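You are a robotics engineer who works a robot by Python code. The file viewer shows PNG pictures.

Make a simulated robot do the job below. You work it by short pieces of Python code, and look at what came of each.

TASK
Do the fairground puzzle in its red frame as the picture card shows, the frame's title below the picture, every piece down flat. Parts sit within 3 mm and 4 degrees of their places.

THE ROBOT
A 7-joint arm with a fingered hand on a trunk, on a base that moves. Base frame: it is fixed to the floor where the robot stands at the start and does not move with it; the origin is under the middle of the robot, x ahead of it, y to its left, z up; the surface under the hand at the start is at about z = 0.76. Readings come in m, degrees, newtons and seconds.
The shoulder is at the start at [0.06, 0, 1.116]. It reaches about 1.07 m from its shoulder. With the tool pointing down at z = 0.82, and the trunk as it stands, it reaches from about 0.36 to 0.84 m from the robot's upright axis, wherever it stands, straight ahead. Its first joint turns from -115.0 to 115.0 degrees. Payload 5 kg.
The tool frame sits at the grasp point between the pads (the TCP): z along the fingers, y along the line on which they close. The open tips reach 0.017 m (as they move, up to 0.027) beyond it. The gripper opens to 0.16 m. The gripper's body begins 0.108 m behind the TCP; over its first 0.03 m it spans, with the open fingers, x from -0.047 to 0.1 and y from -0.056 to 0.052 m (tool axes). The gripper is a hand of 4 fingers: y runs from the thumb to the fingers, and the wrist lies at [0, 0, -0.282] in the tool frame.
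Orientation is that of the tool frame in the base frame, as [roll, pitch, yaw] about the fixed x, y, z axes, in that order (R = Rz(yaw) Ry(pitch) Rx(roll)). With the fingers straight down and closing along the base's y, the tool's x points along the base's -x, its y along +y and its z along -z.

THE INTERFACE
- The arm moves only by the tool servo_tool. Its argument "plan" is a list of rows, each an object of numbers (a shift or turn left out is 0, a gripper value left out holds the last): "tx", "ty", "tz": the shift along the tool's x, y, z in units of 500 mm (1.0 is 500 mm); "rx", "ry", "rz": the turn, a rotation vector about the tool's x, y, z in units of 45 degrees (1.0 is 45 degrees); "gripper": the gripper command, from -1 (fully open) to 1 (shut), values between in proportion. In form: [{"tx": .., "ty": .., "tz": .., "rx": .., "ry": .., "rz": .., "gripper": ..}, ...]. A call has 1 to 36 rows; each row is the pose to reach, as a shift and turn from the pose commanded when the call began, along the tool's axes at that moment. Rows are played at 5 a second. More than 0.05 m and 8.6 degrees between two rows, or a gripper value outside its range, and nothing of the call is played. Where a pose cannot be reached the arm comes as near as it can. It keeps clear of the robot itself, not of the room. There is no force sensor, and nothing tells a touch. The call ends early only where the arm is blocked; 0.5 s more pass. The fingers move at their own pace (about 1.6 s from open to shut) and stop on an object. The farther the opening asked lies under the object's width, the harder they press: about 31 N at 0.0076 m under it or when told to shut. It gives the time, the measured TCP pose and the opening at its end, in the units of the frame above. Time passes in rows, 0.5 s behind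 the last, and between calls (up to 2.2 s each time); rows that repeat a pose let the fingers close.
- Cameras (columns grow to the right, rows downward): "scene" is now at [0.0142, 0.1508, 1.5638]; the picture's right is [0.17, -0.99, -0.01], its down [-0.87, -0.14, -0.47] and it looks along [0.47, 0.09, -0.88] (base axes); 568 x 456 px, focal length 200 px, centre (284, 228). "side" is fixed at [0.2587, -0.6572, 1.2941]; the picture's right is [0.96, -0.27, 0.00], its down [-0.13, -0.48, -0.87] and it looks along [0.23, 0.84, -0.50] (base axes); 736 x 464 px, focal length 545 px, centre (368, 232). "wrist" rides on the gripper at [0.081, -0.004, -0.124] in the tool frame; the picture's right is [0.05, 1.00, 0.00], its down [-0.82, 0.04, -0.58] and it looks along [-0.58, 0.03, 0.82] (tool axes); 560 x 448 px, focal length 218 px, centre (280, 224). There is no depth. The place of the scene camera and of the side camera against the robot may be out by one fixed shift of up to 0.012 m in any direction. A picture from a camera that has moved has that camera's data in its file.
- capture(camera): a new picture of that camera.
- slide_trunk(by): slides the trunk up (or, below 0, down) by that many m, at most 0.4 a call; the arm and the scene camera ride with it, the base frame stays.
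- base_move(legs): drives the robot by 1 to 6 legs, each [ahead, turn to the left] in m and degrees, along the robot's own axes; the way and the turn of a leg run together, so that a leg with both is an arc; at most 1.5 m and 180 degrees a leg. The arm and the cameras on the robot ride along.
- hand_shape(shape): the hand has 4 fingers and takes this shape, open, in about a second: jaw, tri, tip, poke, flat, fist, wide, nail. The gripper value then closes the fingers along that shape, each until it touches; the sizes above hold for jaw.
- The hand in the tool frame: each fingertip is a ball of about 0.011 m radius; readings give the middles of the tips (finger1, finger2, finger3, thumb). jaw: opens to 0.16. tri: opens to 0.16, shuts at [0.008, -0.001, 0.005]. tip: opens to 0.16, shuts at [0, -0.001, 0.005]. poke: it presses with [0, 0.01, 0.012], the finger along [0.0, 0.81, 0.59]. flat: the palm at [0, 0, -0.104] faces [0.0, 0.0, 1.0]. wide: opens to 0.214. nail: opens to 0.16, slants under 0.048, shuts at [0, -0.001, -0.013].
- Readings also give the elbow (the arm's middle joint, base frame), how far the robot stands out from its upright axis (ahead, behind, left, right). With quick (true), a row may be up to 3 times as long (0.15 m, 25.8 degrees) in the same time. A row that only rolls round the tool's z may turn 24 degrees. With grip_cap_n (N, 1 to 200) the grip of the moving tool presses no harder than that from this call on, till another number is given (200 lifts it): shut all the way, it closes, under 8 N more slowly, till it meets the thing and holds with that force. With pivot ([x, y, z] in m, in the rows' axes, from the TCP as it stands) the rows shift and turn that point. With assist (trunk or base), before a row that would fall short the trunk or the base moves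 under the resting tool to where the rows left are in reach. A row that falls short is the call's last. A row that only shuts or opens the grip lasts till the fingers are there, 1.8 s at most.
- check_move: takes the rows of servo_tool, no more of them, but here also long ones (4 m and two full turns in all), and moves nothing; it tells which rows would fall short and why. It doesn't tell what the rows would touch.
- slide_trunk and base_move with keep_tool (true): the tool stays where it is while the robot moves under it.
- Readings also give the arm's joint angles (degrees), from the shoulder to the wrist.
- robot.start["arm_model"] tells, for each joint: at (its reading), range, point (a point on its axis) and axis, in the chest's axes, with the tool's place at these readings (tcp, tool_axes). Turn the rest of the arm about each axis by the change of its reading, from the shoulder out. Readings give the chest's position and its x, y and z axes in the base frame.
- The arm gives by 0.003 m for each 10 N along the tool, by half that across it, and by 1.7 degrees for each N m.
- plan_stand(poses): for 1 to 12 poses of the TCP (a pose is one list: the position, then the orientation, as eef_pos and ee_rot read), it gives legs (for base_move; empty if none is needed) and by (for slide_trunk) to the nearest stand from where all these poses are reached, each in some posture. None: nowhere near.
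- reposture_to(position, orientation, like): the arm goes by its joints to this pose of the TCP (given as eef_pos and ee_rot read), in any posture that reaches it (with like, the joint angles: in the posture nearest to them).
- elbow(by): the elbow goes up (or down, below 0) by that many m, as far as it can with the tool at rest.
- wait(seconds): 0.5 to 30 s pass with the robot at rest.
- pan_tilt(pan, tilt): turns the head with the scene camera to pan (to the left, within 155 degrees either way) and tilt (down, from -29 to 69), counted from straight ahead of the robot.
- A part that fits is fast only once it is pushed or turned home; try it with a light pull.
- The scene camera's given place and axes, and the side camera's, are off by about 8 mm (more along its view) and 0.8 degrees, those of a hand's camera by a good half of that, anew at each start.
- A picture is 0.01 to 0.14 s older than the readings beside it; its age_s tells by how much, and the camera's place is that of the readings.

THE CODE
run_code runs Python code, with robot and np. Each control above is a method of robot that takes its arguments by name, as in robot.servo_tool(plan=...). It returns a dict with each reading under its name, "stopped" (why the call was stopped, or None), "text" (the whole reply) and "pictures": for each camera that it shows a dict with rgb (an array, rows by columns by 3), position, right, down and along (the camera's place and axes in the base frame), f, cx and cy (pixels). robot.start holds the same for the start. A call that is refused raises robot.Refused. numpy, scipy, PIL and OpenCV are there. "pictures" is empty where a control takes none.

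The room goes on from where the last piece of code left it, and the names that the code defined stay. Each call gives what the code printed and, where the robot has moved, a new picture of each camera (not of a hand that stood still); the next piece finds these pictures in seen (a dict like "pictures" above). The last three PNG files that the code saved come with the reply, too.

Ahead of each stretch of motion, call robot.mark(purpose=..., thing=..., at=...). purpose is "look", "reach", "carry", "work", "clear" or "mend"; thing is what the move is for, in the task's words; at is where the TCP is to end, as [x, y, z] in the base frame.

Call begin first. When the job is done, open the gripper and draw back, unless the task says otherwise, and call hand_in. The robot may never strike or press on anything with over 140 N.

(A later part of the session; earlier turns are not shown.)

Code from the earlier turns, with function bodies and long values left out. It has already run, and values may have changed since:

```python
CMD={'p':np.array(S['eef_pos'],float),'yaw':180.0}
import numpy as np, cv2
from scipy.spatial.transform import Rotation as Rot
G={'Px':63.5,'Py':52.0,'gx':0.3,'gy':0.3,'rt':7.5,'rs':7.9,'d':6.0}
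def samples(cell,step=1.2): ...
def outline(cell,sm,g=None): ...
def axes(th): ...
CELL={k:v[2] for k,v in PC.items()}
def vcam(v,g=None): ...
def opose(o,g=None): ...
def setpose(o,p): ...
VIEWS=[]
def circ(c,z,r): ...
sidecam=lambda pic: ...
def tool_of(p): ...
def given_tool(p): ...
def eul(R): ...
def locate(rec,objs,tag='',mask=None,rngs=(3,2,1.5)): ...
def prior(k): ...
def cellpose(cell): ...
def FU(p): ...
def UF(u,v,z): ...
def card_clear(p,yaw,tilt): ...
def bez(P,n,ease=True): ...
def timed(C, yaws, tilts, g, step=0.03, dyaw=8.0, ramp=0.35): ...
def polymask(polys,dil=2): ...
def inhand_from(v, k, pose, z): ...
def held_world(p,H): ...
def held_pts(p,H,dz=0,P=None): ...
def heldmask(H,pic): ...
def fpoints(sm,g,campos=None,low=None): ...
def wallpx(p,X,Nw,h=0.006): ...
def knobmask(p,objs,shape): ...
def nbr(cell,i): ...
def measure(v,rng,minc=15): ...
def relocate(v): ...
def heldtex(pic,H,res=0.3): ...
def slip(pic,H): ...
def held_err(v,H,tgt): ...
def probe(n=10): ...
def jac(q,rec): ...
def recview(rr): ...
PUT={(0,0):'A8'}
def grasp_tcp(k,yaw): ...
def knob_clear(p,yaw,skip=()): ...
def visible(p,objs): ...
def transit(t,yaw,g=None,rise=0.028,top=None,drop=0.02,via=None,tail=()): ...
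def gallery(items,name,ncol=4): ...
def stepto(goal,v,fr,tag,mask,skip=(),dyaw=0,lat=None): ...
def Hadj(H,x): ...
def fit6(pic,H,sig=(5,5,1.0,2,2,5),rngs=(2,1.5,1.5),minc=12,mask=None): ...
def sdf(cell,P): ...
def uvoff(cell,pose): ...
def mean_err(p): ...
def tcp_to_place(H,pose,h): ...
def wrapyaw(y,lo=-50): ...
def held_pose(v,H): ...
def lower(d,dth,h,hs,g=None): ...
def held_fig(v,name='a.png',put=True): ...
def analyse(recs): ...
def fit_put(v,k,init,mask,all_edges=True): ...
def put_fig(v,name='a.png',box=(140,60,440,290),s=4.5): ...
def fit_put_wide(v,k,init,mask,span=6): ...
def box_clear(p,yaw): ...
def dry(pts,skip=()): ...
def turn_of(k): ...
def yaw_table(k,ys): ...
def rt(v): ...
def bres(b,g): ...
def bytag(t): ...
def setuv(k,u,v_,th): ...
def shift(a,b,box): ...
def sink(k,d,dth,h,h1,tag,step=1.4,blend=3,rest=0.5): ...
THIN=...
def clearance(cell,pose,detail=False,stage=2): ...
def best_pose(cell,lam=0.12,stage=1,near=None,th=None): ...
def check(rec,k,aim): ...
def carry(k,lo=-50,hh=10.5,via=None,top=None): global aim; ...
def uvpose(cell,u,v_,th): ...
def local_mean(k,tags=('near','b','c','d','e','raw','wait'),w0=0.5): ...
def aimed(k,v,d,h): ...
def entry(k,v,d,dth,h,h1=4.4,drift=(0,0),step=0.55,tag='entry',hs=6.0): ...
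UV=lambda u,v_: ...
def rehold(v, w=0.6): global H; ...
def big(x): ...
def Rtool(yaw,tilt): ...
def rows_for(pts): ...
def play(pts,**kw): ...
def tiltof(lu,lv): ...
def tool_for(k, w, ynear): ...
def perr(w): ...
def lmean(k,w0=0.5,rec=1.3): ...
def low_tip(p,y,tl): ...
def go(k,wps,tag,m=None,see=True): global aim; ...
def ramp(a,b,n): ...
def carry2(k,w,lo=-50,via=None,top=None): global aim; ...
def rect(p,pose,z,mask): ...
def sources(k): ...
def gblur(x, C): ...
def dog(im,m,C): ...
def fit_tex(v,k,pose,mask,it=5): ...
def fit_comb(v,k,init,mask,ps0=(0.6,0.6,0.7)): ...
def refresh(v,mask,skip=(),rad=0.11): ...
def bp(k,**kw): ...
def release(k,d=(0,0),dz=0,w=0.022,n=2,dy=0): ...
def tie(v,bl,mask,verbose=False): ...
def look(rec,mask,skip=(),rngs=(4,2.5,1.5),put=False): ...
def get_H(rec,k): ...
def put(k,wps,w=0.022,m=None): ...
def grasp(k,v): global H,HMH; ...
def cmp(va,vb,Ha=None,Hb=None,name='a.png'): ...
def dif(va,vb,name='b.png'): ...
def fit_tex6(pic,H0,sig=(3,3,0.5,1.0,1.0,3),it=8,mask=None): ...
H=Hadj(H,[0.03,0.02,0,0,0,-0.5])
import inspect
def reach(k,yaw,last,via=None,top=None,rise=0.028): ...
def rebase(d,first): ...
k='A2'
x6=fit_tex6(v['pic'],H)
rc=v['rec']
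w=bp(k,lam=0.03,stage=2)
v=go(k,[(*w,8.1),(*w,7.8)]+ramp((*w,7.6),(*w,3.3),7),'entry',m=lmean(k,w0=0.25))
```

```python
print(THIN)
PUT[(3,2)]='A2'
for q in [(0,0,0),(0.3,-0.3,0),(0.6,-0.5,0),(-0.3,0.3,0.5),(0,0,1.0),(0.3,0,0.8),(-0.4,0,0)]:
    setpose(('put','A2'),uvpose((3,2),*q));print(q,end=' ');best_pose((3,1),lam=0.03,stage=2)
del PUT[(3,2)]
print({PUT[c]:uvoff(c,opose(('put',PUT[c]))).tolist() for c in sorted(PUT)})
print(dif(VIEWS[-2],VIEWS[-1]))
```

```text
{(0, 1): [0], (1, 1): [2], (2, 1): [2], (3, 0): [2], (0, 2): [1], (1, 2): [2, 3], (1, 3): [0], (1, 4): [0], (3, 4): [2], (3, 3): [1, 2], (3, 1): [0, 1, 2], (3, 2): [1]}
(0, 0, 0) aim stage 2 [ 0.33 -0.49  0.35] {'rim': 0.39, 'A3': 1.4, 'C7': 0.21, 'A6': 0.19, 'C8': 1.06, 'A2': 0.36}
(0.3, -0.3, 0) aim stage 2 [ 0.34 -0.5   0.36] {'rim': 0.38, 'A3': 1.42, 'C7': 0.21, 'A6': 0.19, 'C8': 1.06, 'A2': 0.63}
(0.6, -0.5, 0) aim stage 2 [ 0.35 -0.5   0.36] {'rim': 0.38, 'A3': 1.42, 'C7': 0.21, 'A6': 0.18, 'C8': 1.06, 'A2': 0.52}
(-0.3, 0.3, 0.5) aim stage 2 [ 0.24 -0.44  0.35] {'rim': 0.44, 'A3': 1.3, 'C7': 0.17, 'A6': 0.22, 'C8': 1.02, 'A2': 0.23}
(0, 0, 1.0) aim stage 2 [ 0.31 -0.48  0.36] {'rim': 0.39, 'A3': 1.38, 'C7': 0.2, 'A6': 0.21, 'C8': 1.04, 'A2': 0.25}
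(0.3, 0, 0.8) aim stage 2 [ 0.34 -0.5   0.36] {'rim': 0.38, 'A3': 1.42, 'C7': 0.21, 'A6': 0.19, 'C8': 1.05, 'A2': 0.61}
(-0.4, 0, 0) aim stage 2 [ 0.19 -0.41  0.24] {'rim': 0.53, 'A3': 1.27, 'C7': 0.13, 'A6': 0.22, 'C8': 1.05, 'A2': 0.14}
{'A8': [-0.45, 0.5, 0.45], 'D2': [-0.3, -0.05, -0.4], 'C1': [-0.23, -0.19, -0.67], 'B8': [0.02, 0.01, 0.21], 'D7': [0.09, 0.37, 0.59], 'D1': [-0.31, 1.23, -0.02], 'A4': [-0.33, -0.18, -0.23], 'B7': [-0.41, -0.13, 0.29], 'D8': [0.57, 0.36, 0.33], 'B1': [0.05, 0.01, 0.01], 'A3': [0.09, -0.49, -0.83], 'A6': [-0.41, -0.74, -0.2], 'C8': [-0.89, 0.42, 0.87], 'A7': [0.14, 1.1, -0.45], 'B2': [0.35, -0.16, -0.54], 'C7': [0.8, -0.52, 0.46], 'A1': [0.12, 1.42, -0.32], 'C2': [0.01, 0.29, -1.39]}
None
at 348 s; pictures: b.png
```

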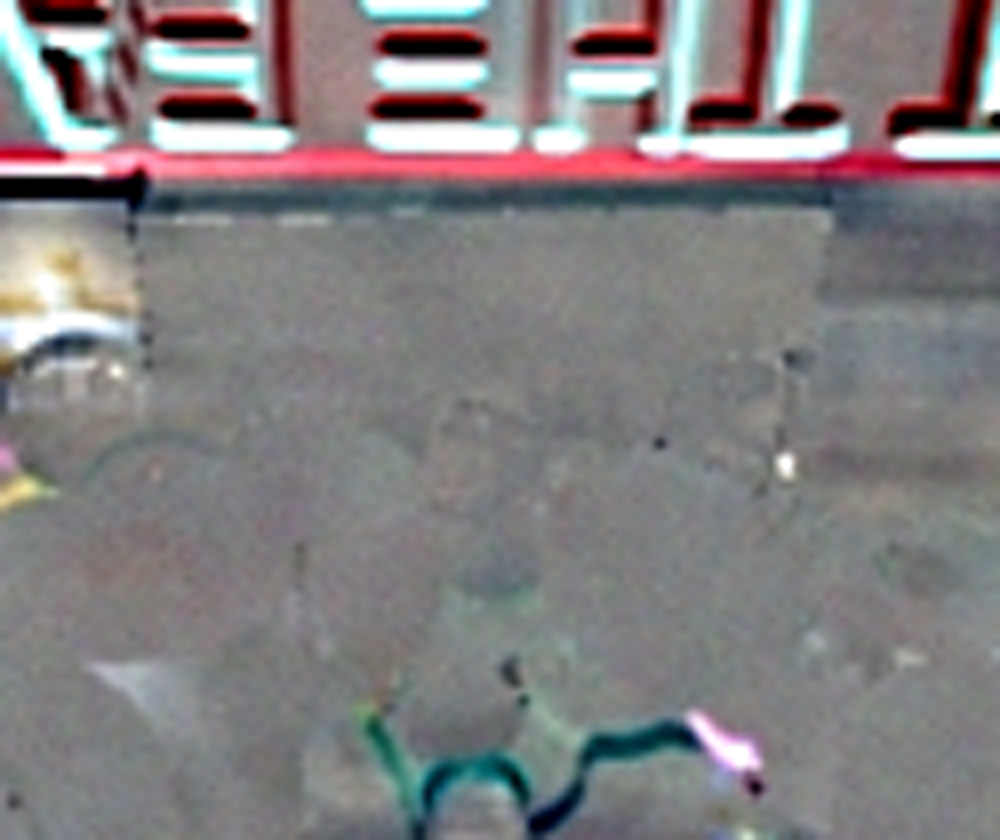

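```python
v=go(k,[(-0.1,0.4,1.1,3.1),(0.2,0.2,1.0,2.7),(0.6,-0.05,0.8,2.4),(0.8,-0.15,0.7,2.1)],'set',m=lmean(k,rec=1.7));held_fig(v)
```

```text
mean err [-0.54  0.29 -0.42 -0.18]
A2_set t=348.9 vis-cmd [ 0.13 -0.34 -0.56] [ 0.09 -0.08  0.22] n 139 laid 11 res 0.07 sd [0.24 0.13 0.08]
slip [-0.01 -0.   -0.11] edge fit [-0.07  0.16 -0.38  0.98 -0.12 -0.14] res 0.10
to go (u,v) [-0.81 -0.45] turn -0.4 piece top over seat 1.96 lean u,v [ 0.81 -0.18]
at [1.61 0.3  1.1 ] gaps1 {'rim': 0.77, 'A6': 2.47, 'C8': -0.75, 'A7': 1.25, 'A1': -1.23} gaps2 {'rim': 0.77, 'A6': 2.47, 'C8': -0.75, 'A7': 1.25, 'A1': -1.23}
this err [ 0.16 -0.31 -0.56  0.22] width 0.0095
   A6 (2, 1) [-0.43 -0.82 -0.34] tex [-0.44 -0.84 -0.33] was [-0.41 -0.74 -0.2 ] sd [0.08 0.12 0.23] 35 
   C8 (2, 2) [0.05 0.02 1.57] tex [0.09 0.01 1.65] was [-0.89  0.42  0.87] sd [0.09 0.1  0.2 ] 0 
   B7 (1, 2) [-0.46 -0.12  0.31] tex [-0.46 -0.12  0.31] was [-0.41 -0.13  0.29] sd [0.09 0.08 0.19] 0 
   A1 (3, 3) [1.11 0.87 0.45] tex [1.13 0.85 0.49] was [ 0.12  1.42 -0.32] sd [0.1  0.08 0.17] 0
at 349 s; pictures: scene, wrist, side, a.png
```

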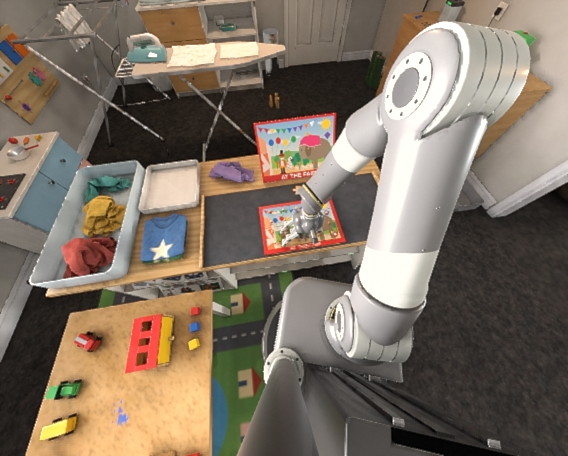

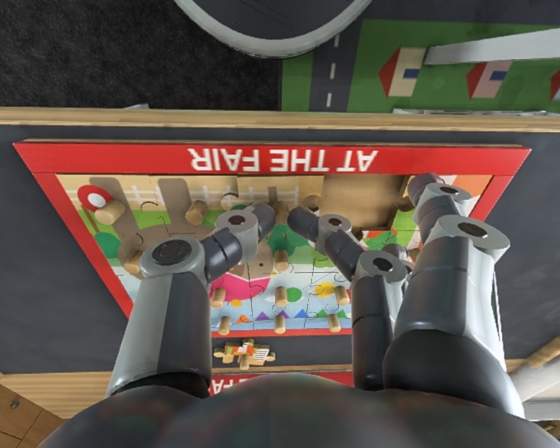

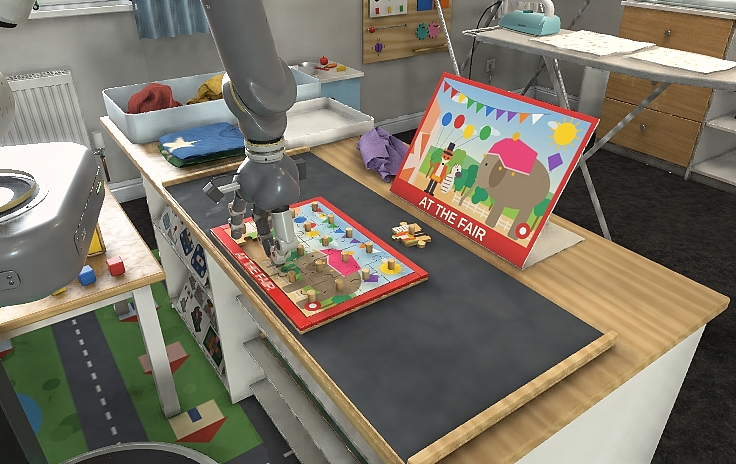

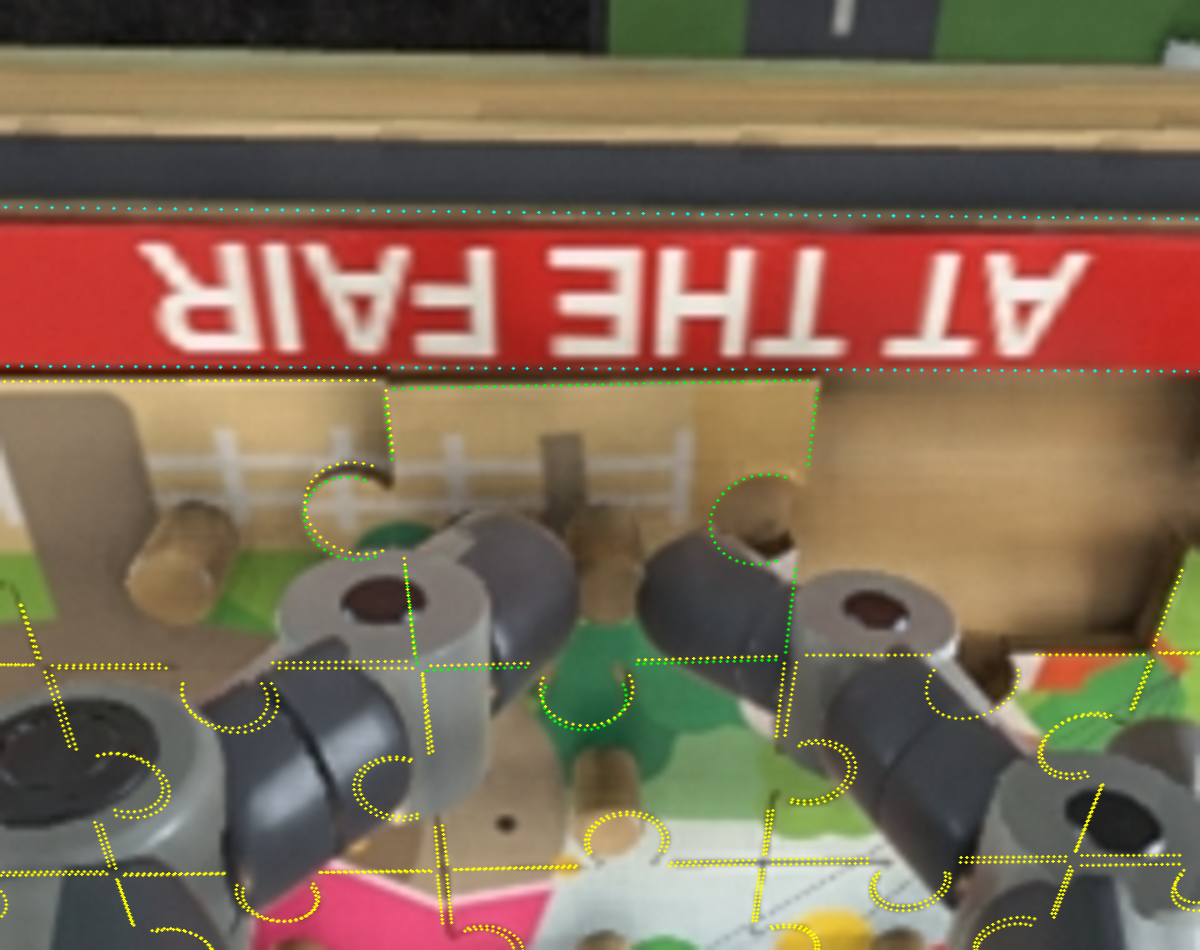

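```python
v=release(k,UV(-0.8,-0.4),dz=-0.3,n=2,dy=-0.3);put_fig(v)
best_pose((3,1),lam=0.03,stage=2)
```

```text
A2_open t=350.6 vis-cmd [-0.23  0.12 -0.45] [ 0.19 -0.06  0.08] n 117 laid 11 res 0.08 sd [0.22 0.12 0.09]
laid A2 [-0.   -0.28  0.15] sd [0.09 0.09 0.23] 31 held said [ 0.2  -0.27  0.66]
   A6 (2, 1) [-0.38 -0.8  -0.36] tex [-0.39 -0.83 -0.34] was [-0.43 -0.82 -0.34] sd [0.11 0.15 0.23] 20 
   C8 (2, 2) [0.06 0.07 1.31] tex [0.05 0.07 1.29] was [0.05 0.02 1.57] sd [0.09 0.1  0.18] 0 
   B7 (1, 2) [-0.42 -0.1   0.31] tex [-0.42 -0.1   0.31] was [-0.46 -0.12  0.31] sd [0.09 0.08 0.19] 0 
   A1 (3, 3) [1.2  0.82 0.6 ] tex [1.2  0.82 0.61] was [1.11 0.87 0.45] sd [0.1  0.08 0.17] 0 
aim stage 2 [ 0.31 -0.57  0.29] {'rim': 0.35, 'A3': 1.43, 'C7': 0.17, 'A6': 0.15, 'C8': 1.42, 'A2': 0.46}
at 351 s; pictures: scene, wrist, side, a.png
```

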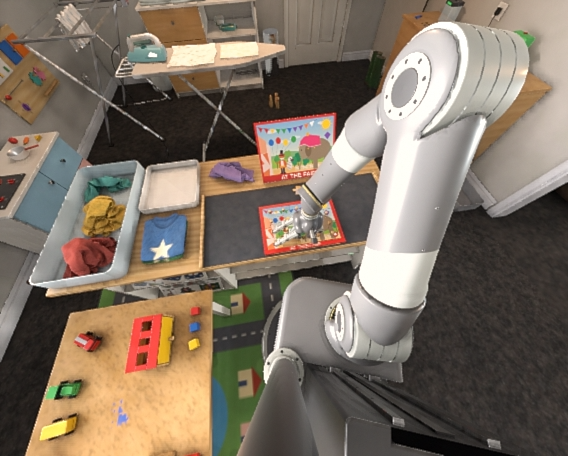

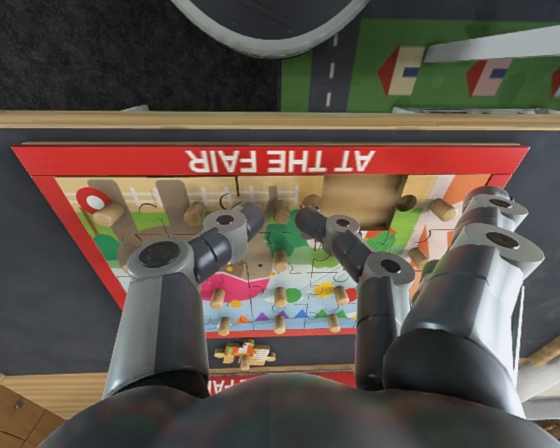

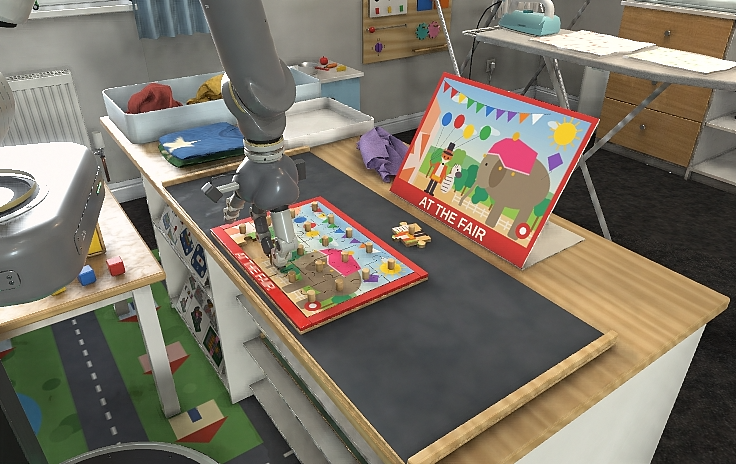

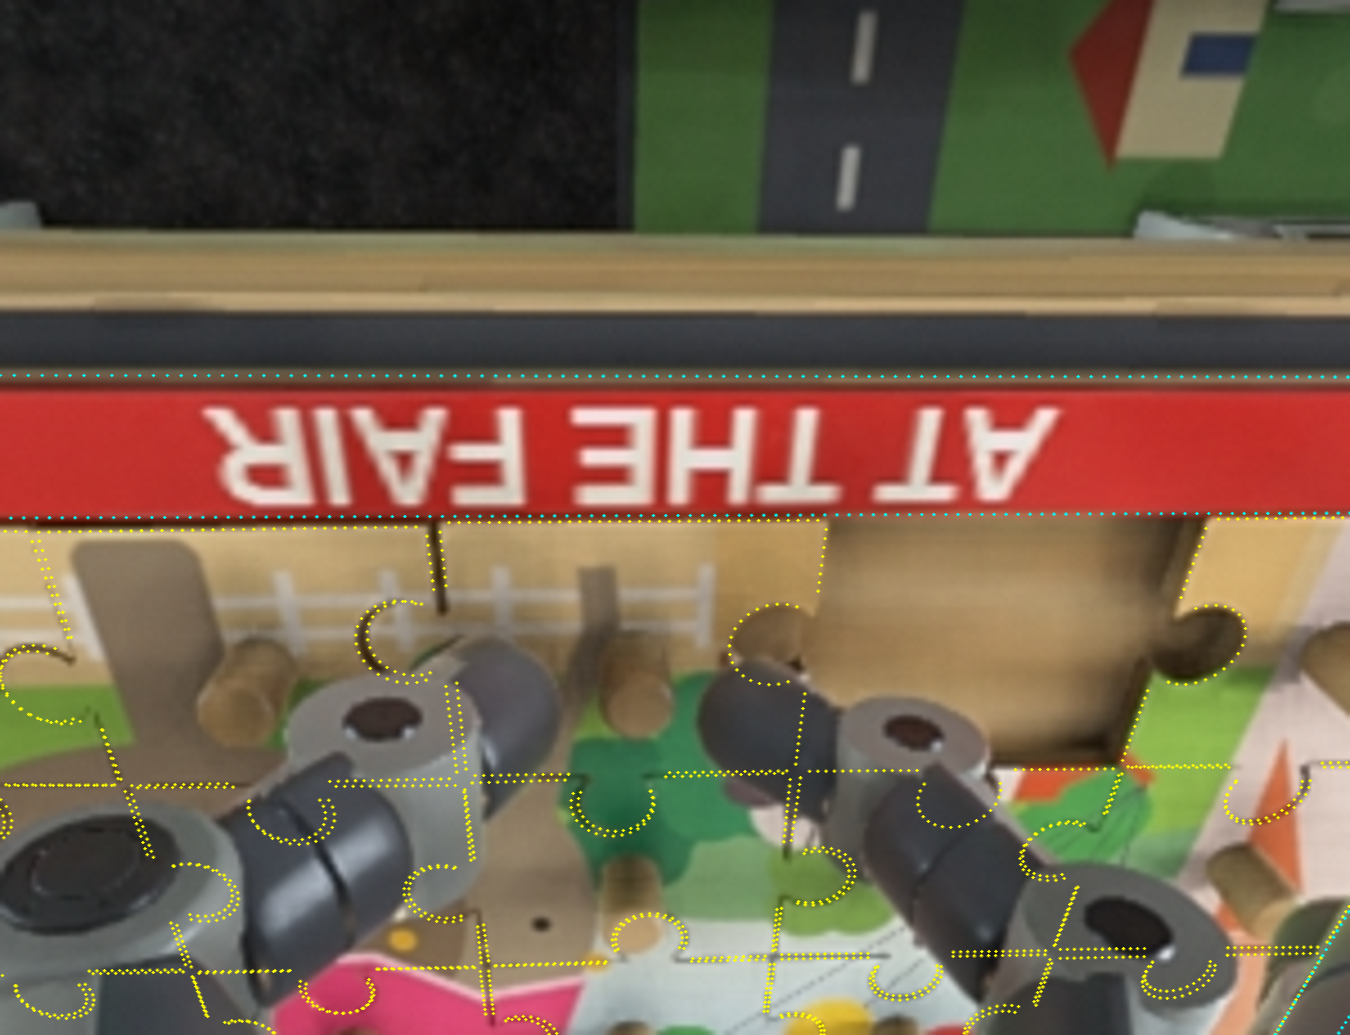

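```python
v=reach('A5',187.3,'A2')
gallery([(('mat','A5'),v)],'/tmp/a.png',1)
print(mean_err(CMD['p'])*1000)
```

```text
15 rows; every row is in reach ; card 0.049 rails 0.031 knobs 0.0185 A3
A5_hover t=354.0 vis-cmd [-1.38 -0.75 -1.96] [ 0.2  -0.15  0.12] n 238 laid 3 res 0.11 sd [0.21 0.19 0.13]
piece found [ 0.04 -0.14 -0.21] (np.float64(0.15226665630306155), 104)
[-0.11700545 -0.66040603 -0.82630172]
at 354 s; pictures: scene, wrist, side, a.png
```

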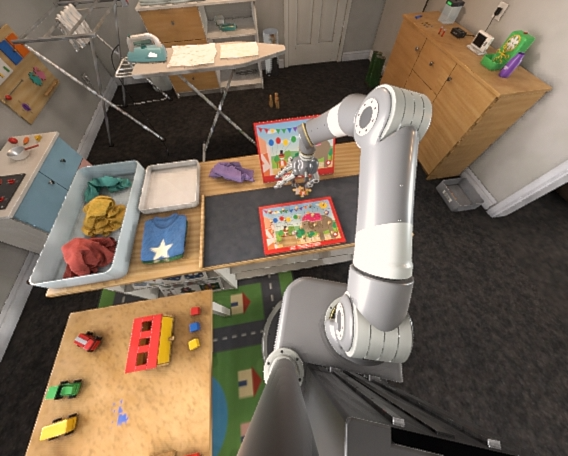

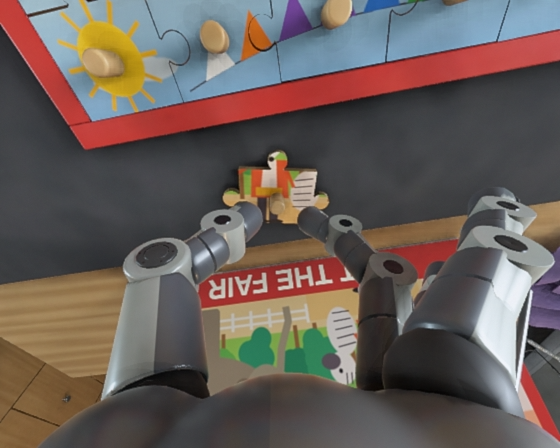

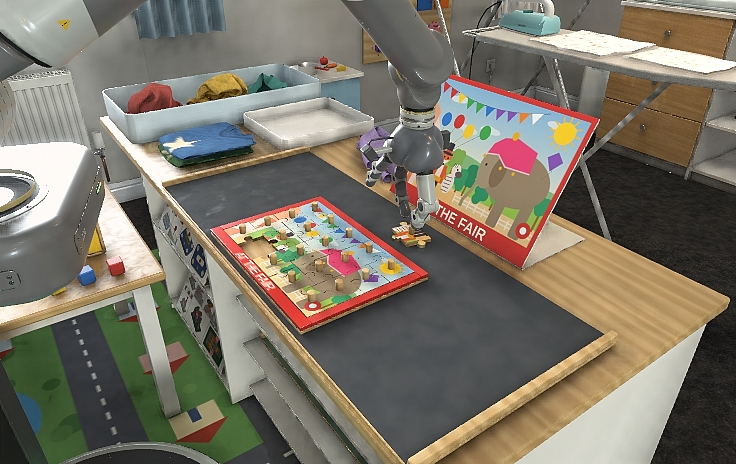

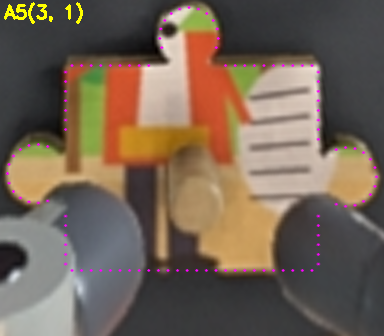

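```python
import dis,io,contextlib
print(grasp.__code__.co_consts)
s=io.StringIO()
with contextlib.redirect_stdout(s): dis.dis(grasp)
print(' '.join(l.split('(',1)[1].rstrip(')') if '(' in l else '' for l in s.getvalue().split('\n'))[:1500])
rc=v['rec'];print('read-cmd',((np.array(rc['eef_pos'])-rc['cmd'][0])*1000).round(1),rc['joint angles'])
```

```text
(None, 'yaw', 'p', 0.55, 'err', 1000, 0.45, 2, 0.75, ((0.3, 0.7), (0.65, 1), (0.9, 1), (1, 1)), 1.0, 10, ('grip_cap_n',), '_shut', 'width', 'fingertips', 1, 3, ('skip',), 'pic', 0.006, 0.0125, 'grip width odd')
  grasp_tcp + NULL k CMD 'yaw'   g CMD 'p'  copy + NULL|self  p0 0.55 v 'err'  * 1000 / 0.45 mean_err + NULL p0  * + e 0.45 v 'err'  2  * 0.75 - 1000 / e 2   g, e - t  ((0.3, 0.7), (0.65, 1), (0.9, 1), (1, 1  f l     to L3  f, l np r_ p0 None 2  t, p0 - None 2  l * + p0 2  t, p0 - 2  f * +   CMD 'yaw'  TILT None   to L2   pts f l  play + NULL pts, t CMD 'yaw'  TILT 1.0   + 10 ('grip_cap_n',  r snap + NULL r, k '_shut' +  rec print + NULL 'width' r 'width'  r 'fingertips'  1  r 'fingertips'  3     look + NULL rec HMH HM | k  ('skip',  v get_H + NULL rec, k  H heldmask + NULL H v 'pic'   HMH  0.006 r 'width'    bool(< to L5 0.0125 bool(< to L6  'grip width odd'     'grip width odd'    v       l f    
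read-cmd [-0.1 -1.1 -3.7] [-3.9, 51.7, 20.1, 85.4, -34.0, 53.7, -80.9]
at 354 s; pictures: none, as the robot has not moved
```

```python
k='A5'
v=grasp(k,v);held_fig(v,put=False)
x6=fit_tex6(v['pic'],H);print(x6[0].round(2),x6[1].round(2),x6[2])
```

```text
width 0.0088 [0.0003, 0.0131, 0.0055] [0.0, -0.0158, 0.0043]
A5_shut t=356.5 vis-cmd [-0.73 -0.23 -1.09] [ 0.29 -0.2   0.13] n 110 laid 3 res 0.07 sd [0.22 0.19 0.2 ]
in hand [ 0.13 -0.94 21.42] adj [-0.   -0.11  0.1  -0.41  0.81 -0.26] sd [0.05 0.09 0.17 0.34 0.24 0.11] res 0.116 n 166 moved [-0.23  1.68  0.84]
[0.02 0.07 0.09 0.11 0.03 0.07] [0.05 0.13 0.23 0.33 0.35 0.17] 0.017162044
at 356 s; pictures: scene, wrist, side, a.png
```

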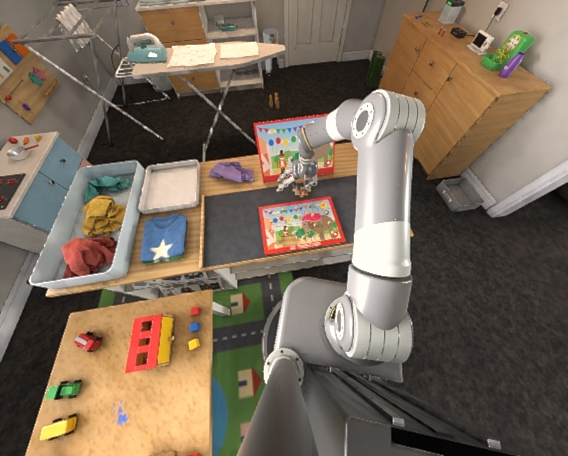

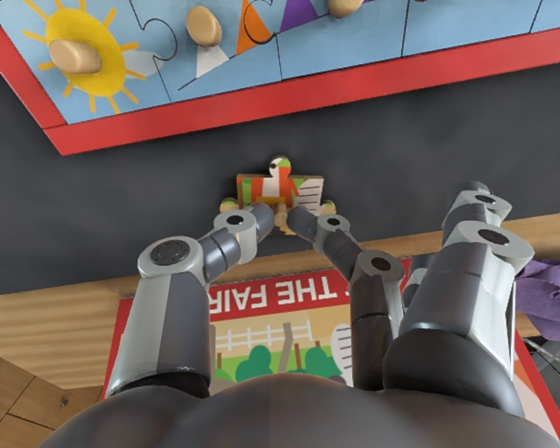

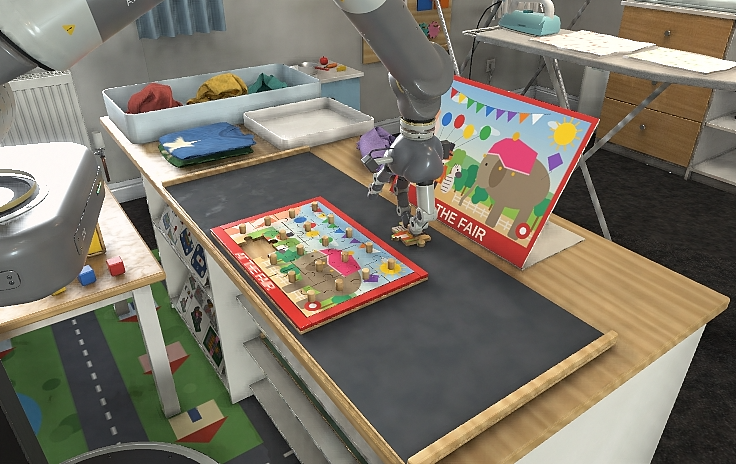

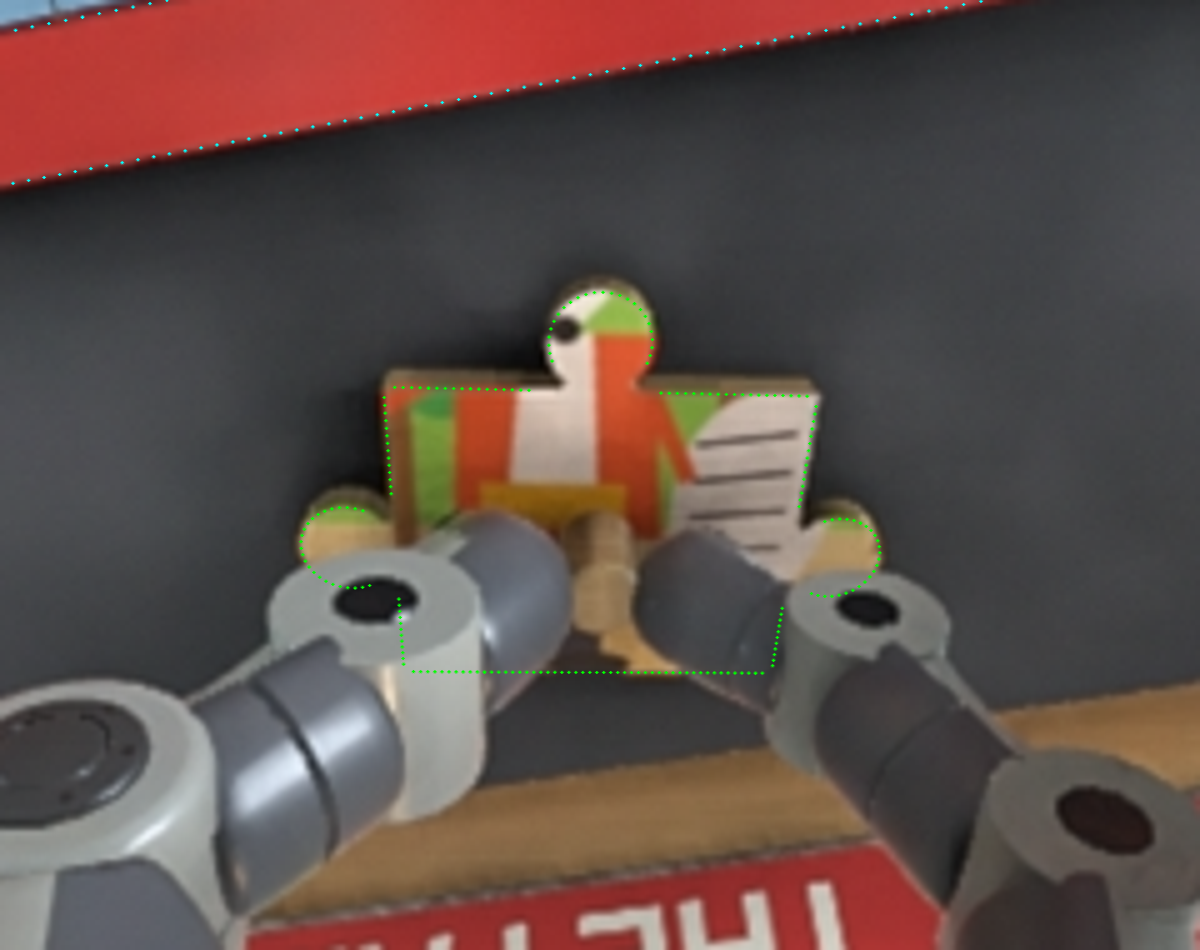

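```python
def gap3(cell,w,T=7.0,Tt=5.0):
    w=list(w)+[0]*(6-len(w));sm=samples(cell,0.8);P=outline(cell,sm)[0];thin=(sm[:,1]>0)&np.isin(sm[:,0],THIN.get(cell,[]))
    C=np.array([[a*(32-G['gx']),b*(26-G['gy'])] for a in(-1,1) for b in(-1,1)]);P=np.vstack([P,C]);thin=np.r_[thin,[False]*4]
    X=np.vstack([np.c_[P,-np.where(thin,Tt,T)*f] for f in np.linspace(0,1,15)])
    R=Rot.from_rotvec(np.radians([w[5],-w[4],0])).as_matrix();X=X@R.T;z=X[:,2]+w[3];X=X[z<0]
    if not len(X): return {}
    pose=uvpose(cell,*w[:3]);W=pose[:2]+X[:,:2]@axes(pose[2])[:,:2];out={}
    U=(W-[G['Fx'],G['Fy']])@axes(G['Ft'])[:,:2].T;out['rim']=np.minimum(G['Fw']/2-abs(U[:,0]),G['Fh']/2-abs(U[:,1]))
    for c,kk in PUT.items():
        if c!=cell and max(abs(c[0]-cell[0]),abs(c[1]-cell[1]))<=1:
            o=opose(('put',kk));out[kk]=sdf(c,(W-o[:2])@axes(o[2])[:,:2].T)
    return {kk:round(float(d.min()),2) for kk,d in out.items() if d.min()<3}
E1=[(0.2,-0.7,0.2,10.4,5,-2),(0.2,-0.5,0.2,9.6,5,-2),(0.2,-0.4,0.2,8.8,5,-1.5),(0.2,-0.4,0.2,8.0,5,-0.7),(0.2,-0.4,0.2,7.3,5,0)]
E2=[(-0.7,-0.6,0,7.0,4.7,0),(-0.8,-0.65,0,6.2,4.3,0),(-0.8,-0.65,0,5.5,4,0),(-0.7,-0.65,0,4.9,3.5,0),(-0.5,-0.6,0,4.5,2.5,0),(-0.3,-0.5,0,4,1.5,0),(-0.1,-0.45,0,3.3,0.5,0)]
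for w in E1+E2: print(w,gap3((3,1),w))
print({kk:round(float(G[kk]),2) for kk in G if isinstance(kk,str)})
```

```text
(0.2, -0.7, 0.2, 10.4, 5, -2) {'A3': 2.23, 'C7': 1.08, 'A6': 1.28}
(0.2, -0.5, 0.2, 9.6, 5, -2) {'A3': 2.05, 'C7': 0.98, 'A6': 0.98}
(0.2, -0.4, 0.2, 8.8, 5, -1.5) {'rim': 0.36, 'A3': 1.94, 'C7': 0.64, 'A6': 0.74}
(0.2, -0.4, 0.2, 8.0, 5, -0.7) {'rim': 0.47, 'A3': 1.85, 'C7': 0.54, 'A6': 0.58}
(0.2, -0.4, 0.2, 7.3, 5, 0) {'rim': 0.57, 'A3': 1.82, 'C7': 0.59, 'A6': 0.49}
(-0.7, -0.6, 0, 7.0, 4.7, 0) {'rim': 0.47, 'A3': 1.01, 'C7': -0.39, 'A6': 0.66}
(-0.8, -0.65, 0, 6.2, 4.3, 0) {'rim': 0.42, 'A3': 0.87, 'C7': -0.57, 'A6': 0.59}
(-0.8, -0.65, 0, 5.5, 4, 0) {'rim': 0.42, 'A3': 0.82, 'C7': -0.64, 'A6': 0.52}
(-0.7, -0.65, 0, 4.9, 3.5, 0) {'rim': 0.42, 'A3': 0.84, 'C7': -0.62, 'A6': 0.46, 'C8': 1.99, 'A2': 1.1}
(-0.5, -0.6, 0, 4.5, 2.5, 0) {'rim': 0.47, 'A3': 0.92, 'C7': -0.48, 'A6': 0.41, 'C8': 1.87, 'A2': 0.99}
(-0.3, -0.5, 0, 4, 1.5, 0) {'rim': 0.57, 'A3': 0.99, 'C7': -0.36, 'A6': 0.31, 'C8': 1.74, 'A2': 0.62}
(-0.1, -0.45, 0, 3.3, 0.5, 0) {'rim': 0.62, 'A3': 1.09, 'C7': -0.23, 'A6': 0.26, 'C8': 1.64, 'A2': 0.71}
{'Px': 64.0, 'Py': 52.0, 'gx': 0.42, 'gy': 0.4, 'rt': 7.33, 'rs': 8.17, 'd': 6.79, 'zm': 773.79, 'zp': 779.69, 'zf': 779.18, 'zb': 779.15, 'Fx': 394.75, 'Fy': 168.4, 'Ft': 19.58, 'Fw': 321.02, 'Fh': 209.34, 'wl': 16.05, 'wt': 15.6, 'wb': 22.0}
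at 356 s; pictures: none, as the robot has not moved
```

```python
v=carry2(k,(0.25,-0.6,0.2,13.4,5,-2));held_fig(v)
x6=fit_tex6(v['pic'],H);print(x6[0].round(2),x6[1].round(2),x6[2])
```

```text
yaw 19.5 clear at seat (np.float64(0.014647521329841921), 'C7')
30 rows; every row is in reach ; card 0.040 rails 0.032 knobs 0.0213 C7
A5_near t=362.9 vis-cmd [-0.34 -0.31 -0.52] [ 0.17 -0.02 -0.05] n 75 laid 13 res 0.08 sd [0.14 0.15 0.09]
slip [-0.22  0.23  0.18] edge fit [-0.14  0.16 -0.22  0.93  0.8   0.18] res 0.13
to go (u,v) [0.46 0.32] turn 0.14 piece top over seat 13.46 lean u,v [ 3.76 -2.12]
at [-0.21 -0.92  0.06] gaps1 {'rim': 0.12, 'A3': 1.2, 'C7': -0.35, 'A6': 0.7, 'C8': 2.01, 'A2': 1.0} gaps2 {'rim': 0.12, 'A3': 1.2, 'C7': -0.37, 'A6': 0.55, 'C8': 2.01, 'A2': 0.26}
this err [-0.34 -0.24 -0.52 -0.05] [-60.6, 31.3, -23.2, 130.3, 5.2, 29.9, 91.0]
   A4 (1, 1) [-0.32 -0.17 -0.22] tex [-0.32 -0.17 -0.22] was [-0.33 -0.18 -0.23] sd [0.11 0.1  0.25] 0 
   A3 (2, 0) [ 0.01 -0.53 -0.68] tex [ 0.01 -0.54 -0.68] was [ 0.09 -0.49 -0.83] sd [0.07 0.07 0.11] 0 
   C7 (3, 0) [ 0.75 -0.63  0.37] tex [ 0.74 -0.66  0.33] was [ 0.8  -0.52  0.46] sd [0.12 0.11 0.19] 7 
   A6 (2, 1) [-0.46 -0.68  0.12] tex [-0.46 -0.7   0.12] was [-0.38 -0.8  -0.36] sd [0.07 0.07 0.12] 22 
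   C8 (2, 2) [-0.04  0.03  1.15] tex [-0.04  0.03  1.14] was [0.06 0.07 1.31] sd [0.08 0.08 0.14] 0 
   A2 (3, 2) [-0.05 -0.1   0.31] tex [-0.05 -0.1   0.31] was [-0.   -0.28  0.15] sd [0.08 0.08 0.15] 2 
[-0.19  0.16  0.12 -0.19  0.63  0.2 ] [0.05 0.13 0.23 0.25 0.34 0.16] 0.016818035
at 363 s; pictures: scene, wrist, side, a.png
```

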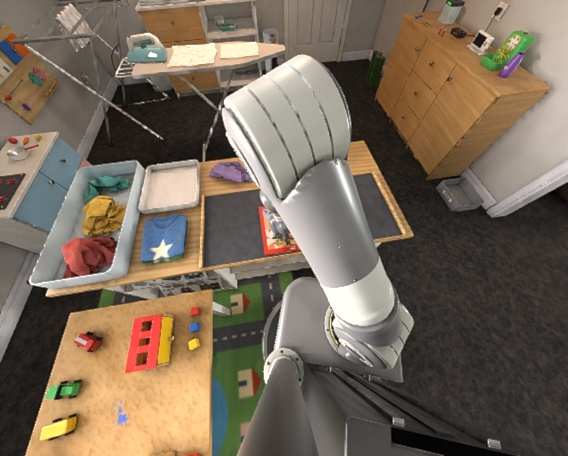

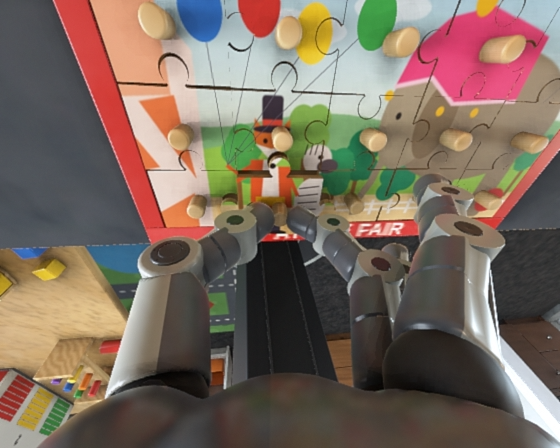

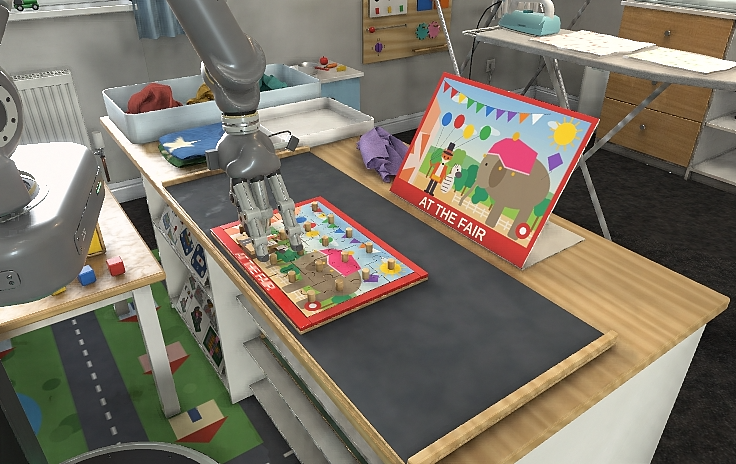

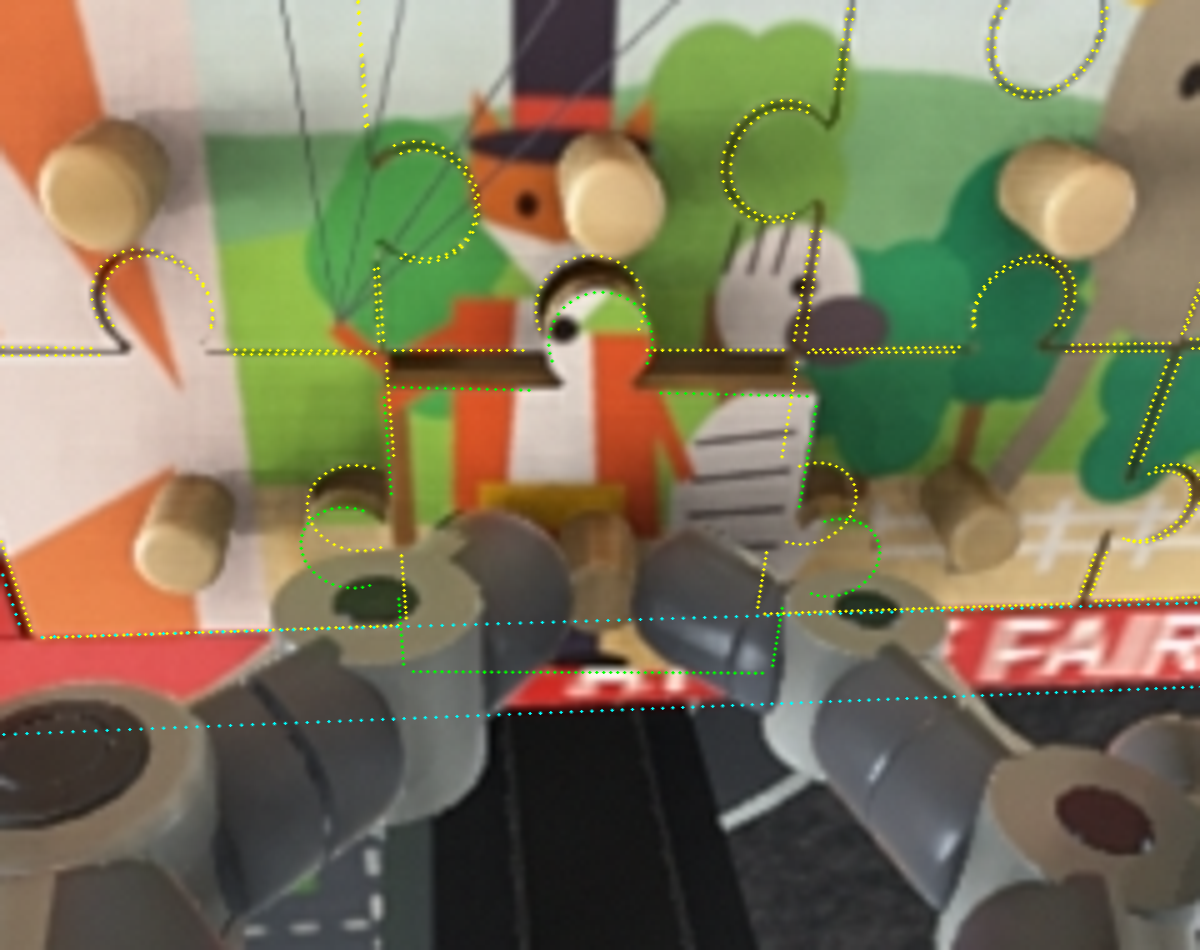

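```python
rehold(v,1.0)
v=go(k,[(0.25,-0.6,0.2,12.3,5.4,-2),(0.25,-0.6,0.2,11.2,5.8,-2),(0.25,-0.5,0.2,10.4,6,-2),(0.25,-0.35,0.2,9.7,6,-2)],'b');held_fig(v)
hp=uvoff(CELL[k],held_pose(v,H));print(gap3(CELL[k],(*hp,held_world(vcam(v),H)[0][2]*1000-G['zp'],4.8,-2.1)))
```

```text
mean err [-0.2  -0.34 -0.54 -0.03]
A5_b t=363.9 vis-cmd [-1.71 -0.08 -1.34] [0.08 0.13 0.07] n 73 laid 13 res 0.08 sd [0.14 0.14 0.08]
slip [-0.18 -0.1   0.53] edge fit [-0.25 -0.18  0.17 -0.78  2.34 -0.02] res 0.12
to go (u,v) [0.79 1.37] turn 0.01 piece top over seat 8.89 lean u,v [ 4.79 -2.29]
at [-0.54 -1.72  0.19] gaps1 {'rim': -0.75, 'A3': 1.79, 'C7': -0.54, 'A6': 1.8, 'C8': 2.66, 'A2': 1.28} gaps2 {'rim': -0.75, 'A3': 1.79, 'C7': -1.06, 'A6': 0.19, 'C8': 2.66, 'A2': -0.6}
this err [-1.76 -0.05 -1.34  0.07] width 0.0088
   A4 (1, 1) [-0.37 -0.26 -0.29] tex [-0.37 -0.27 -0.3 ] was [-0.32 -0.17 -0.22] sd [0.12 0.12 0.28] 0 
   A3 (2, 0) [ 0.01 -0.53 -0.67] tex [ 0.01 -0.53 -0.67] was [ 0.01 -0.53 -0.68] sd [0.07 0.07 0.11] 0 
   C7 (3, 0) [-0.38 -0.88 -0.06] tex [-0.43 -0.9  -0.15] was [ 0.75 -0.63  0.37] sd [0.13 0.11 0.21] 0 
   A6 (2, 1) [-0.43 -0.68  0.09] tex [-0.43 -0.68  0.09] was [-0.46 -0.68  0.12] sd [0.07 0.07 0.12] 14 
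   C8 (2, 2) [-0.03  0.04  1.14] tex [-0.03  0.04  1.14] was [-0.04  0.03  1.15] sd [0.08 0.08 0.14] 0 
   A2 (3, 2) [-0.04 -0.06  0.32] tex [-0.04 -0.06  0.32] was [-0.05 -0.1   0.31] sd [0.08 0.08 0.15] 4 
{'A3': 2.29, 'C7': 1.18, 'A6': 2.16}
at 364 s; pictures: scene, wrist, side, a.png
```

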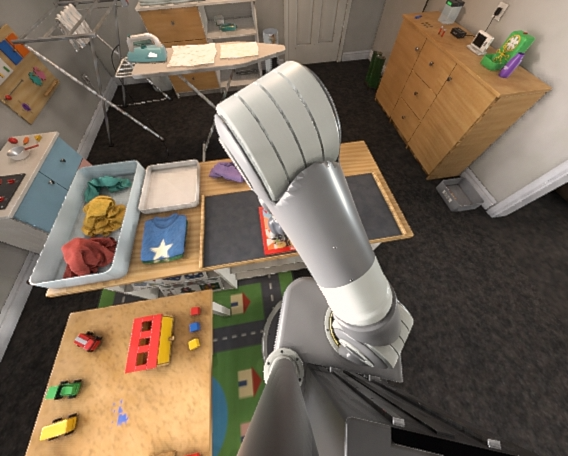

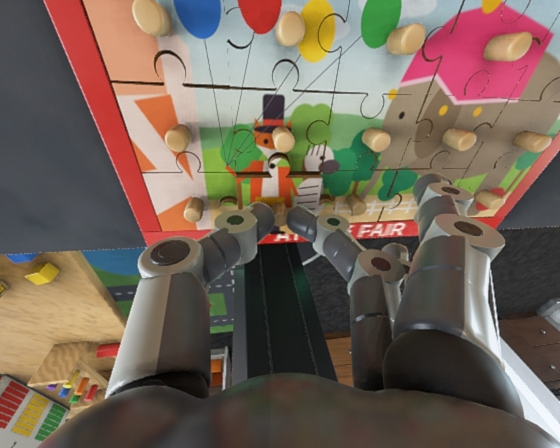

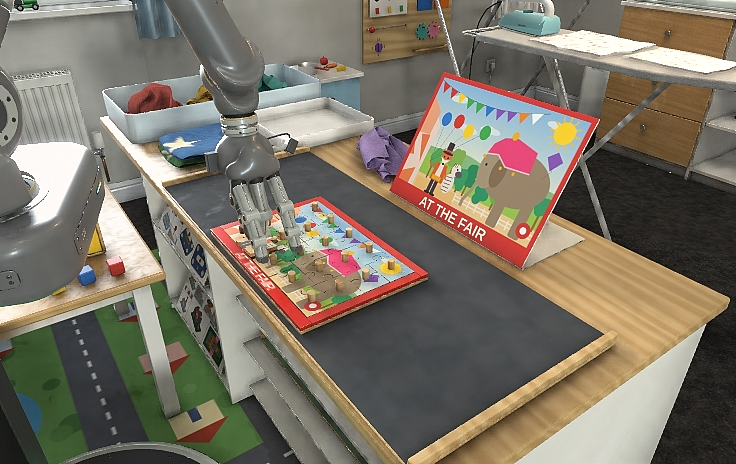

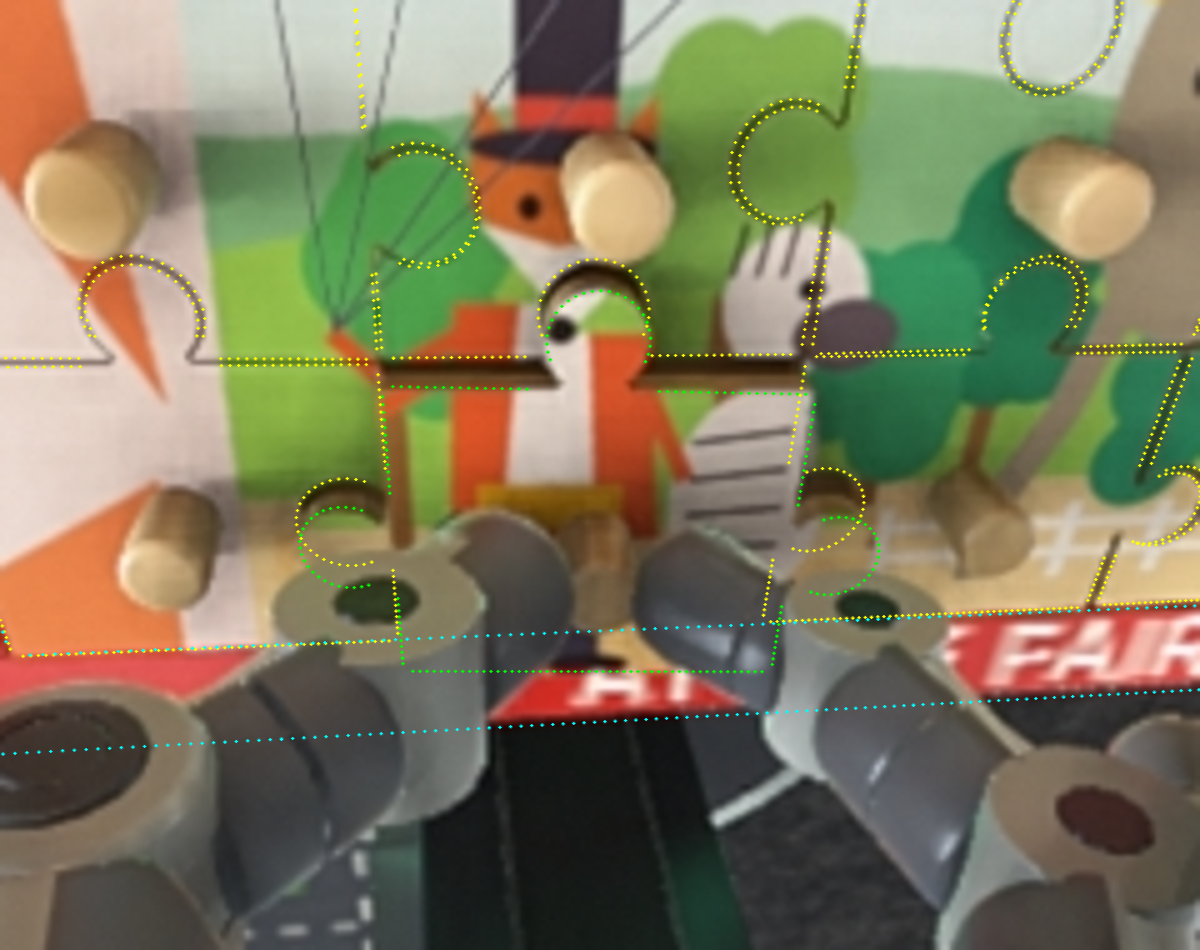

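```python
x6=fit_tex6(v['pic'],H);print(x6[0].round(2),x6[1].round(2),x6[2])
vn=[w for w in VIEWS if w['tag']=='A5_near'][0]
cmp(vn,v,name='/tmp/a.png');dif(vn,v,name='/tmp/b.png')
```

```text
[-0.28 -0.18  0.14 -0.56  1.77  0.11] [0.06 0.13 0.23 0.27 0.35 0.17] 0.016856734
at 364 s; pictures: a.png, b.png
```

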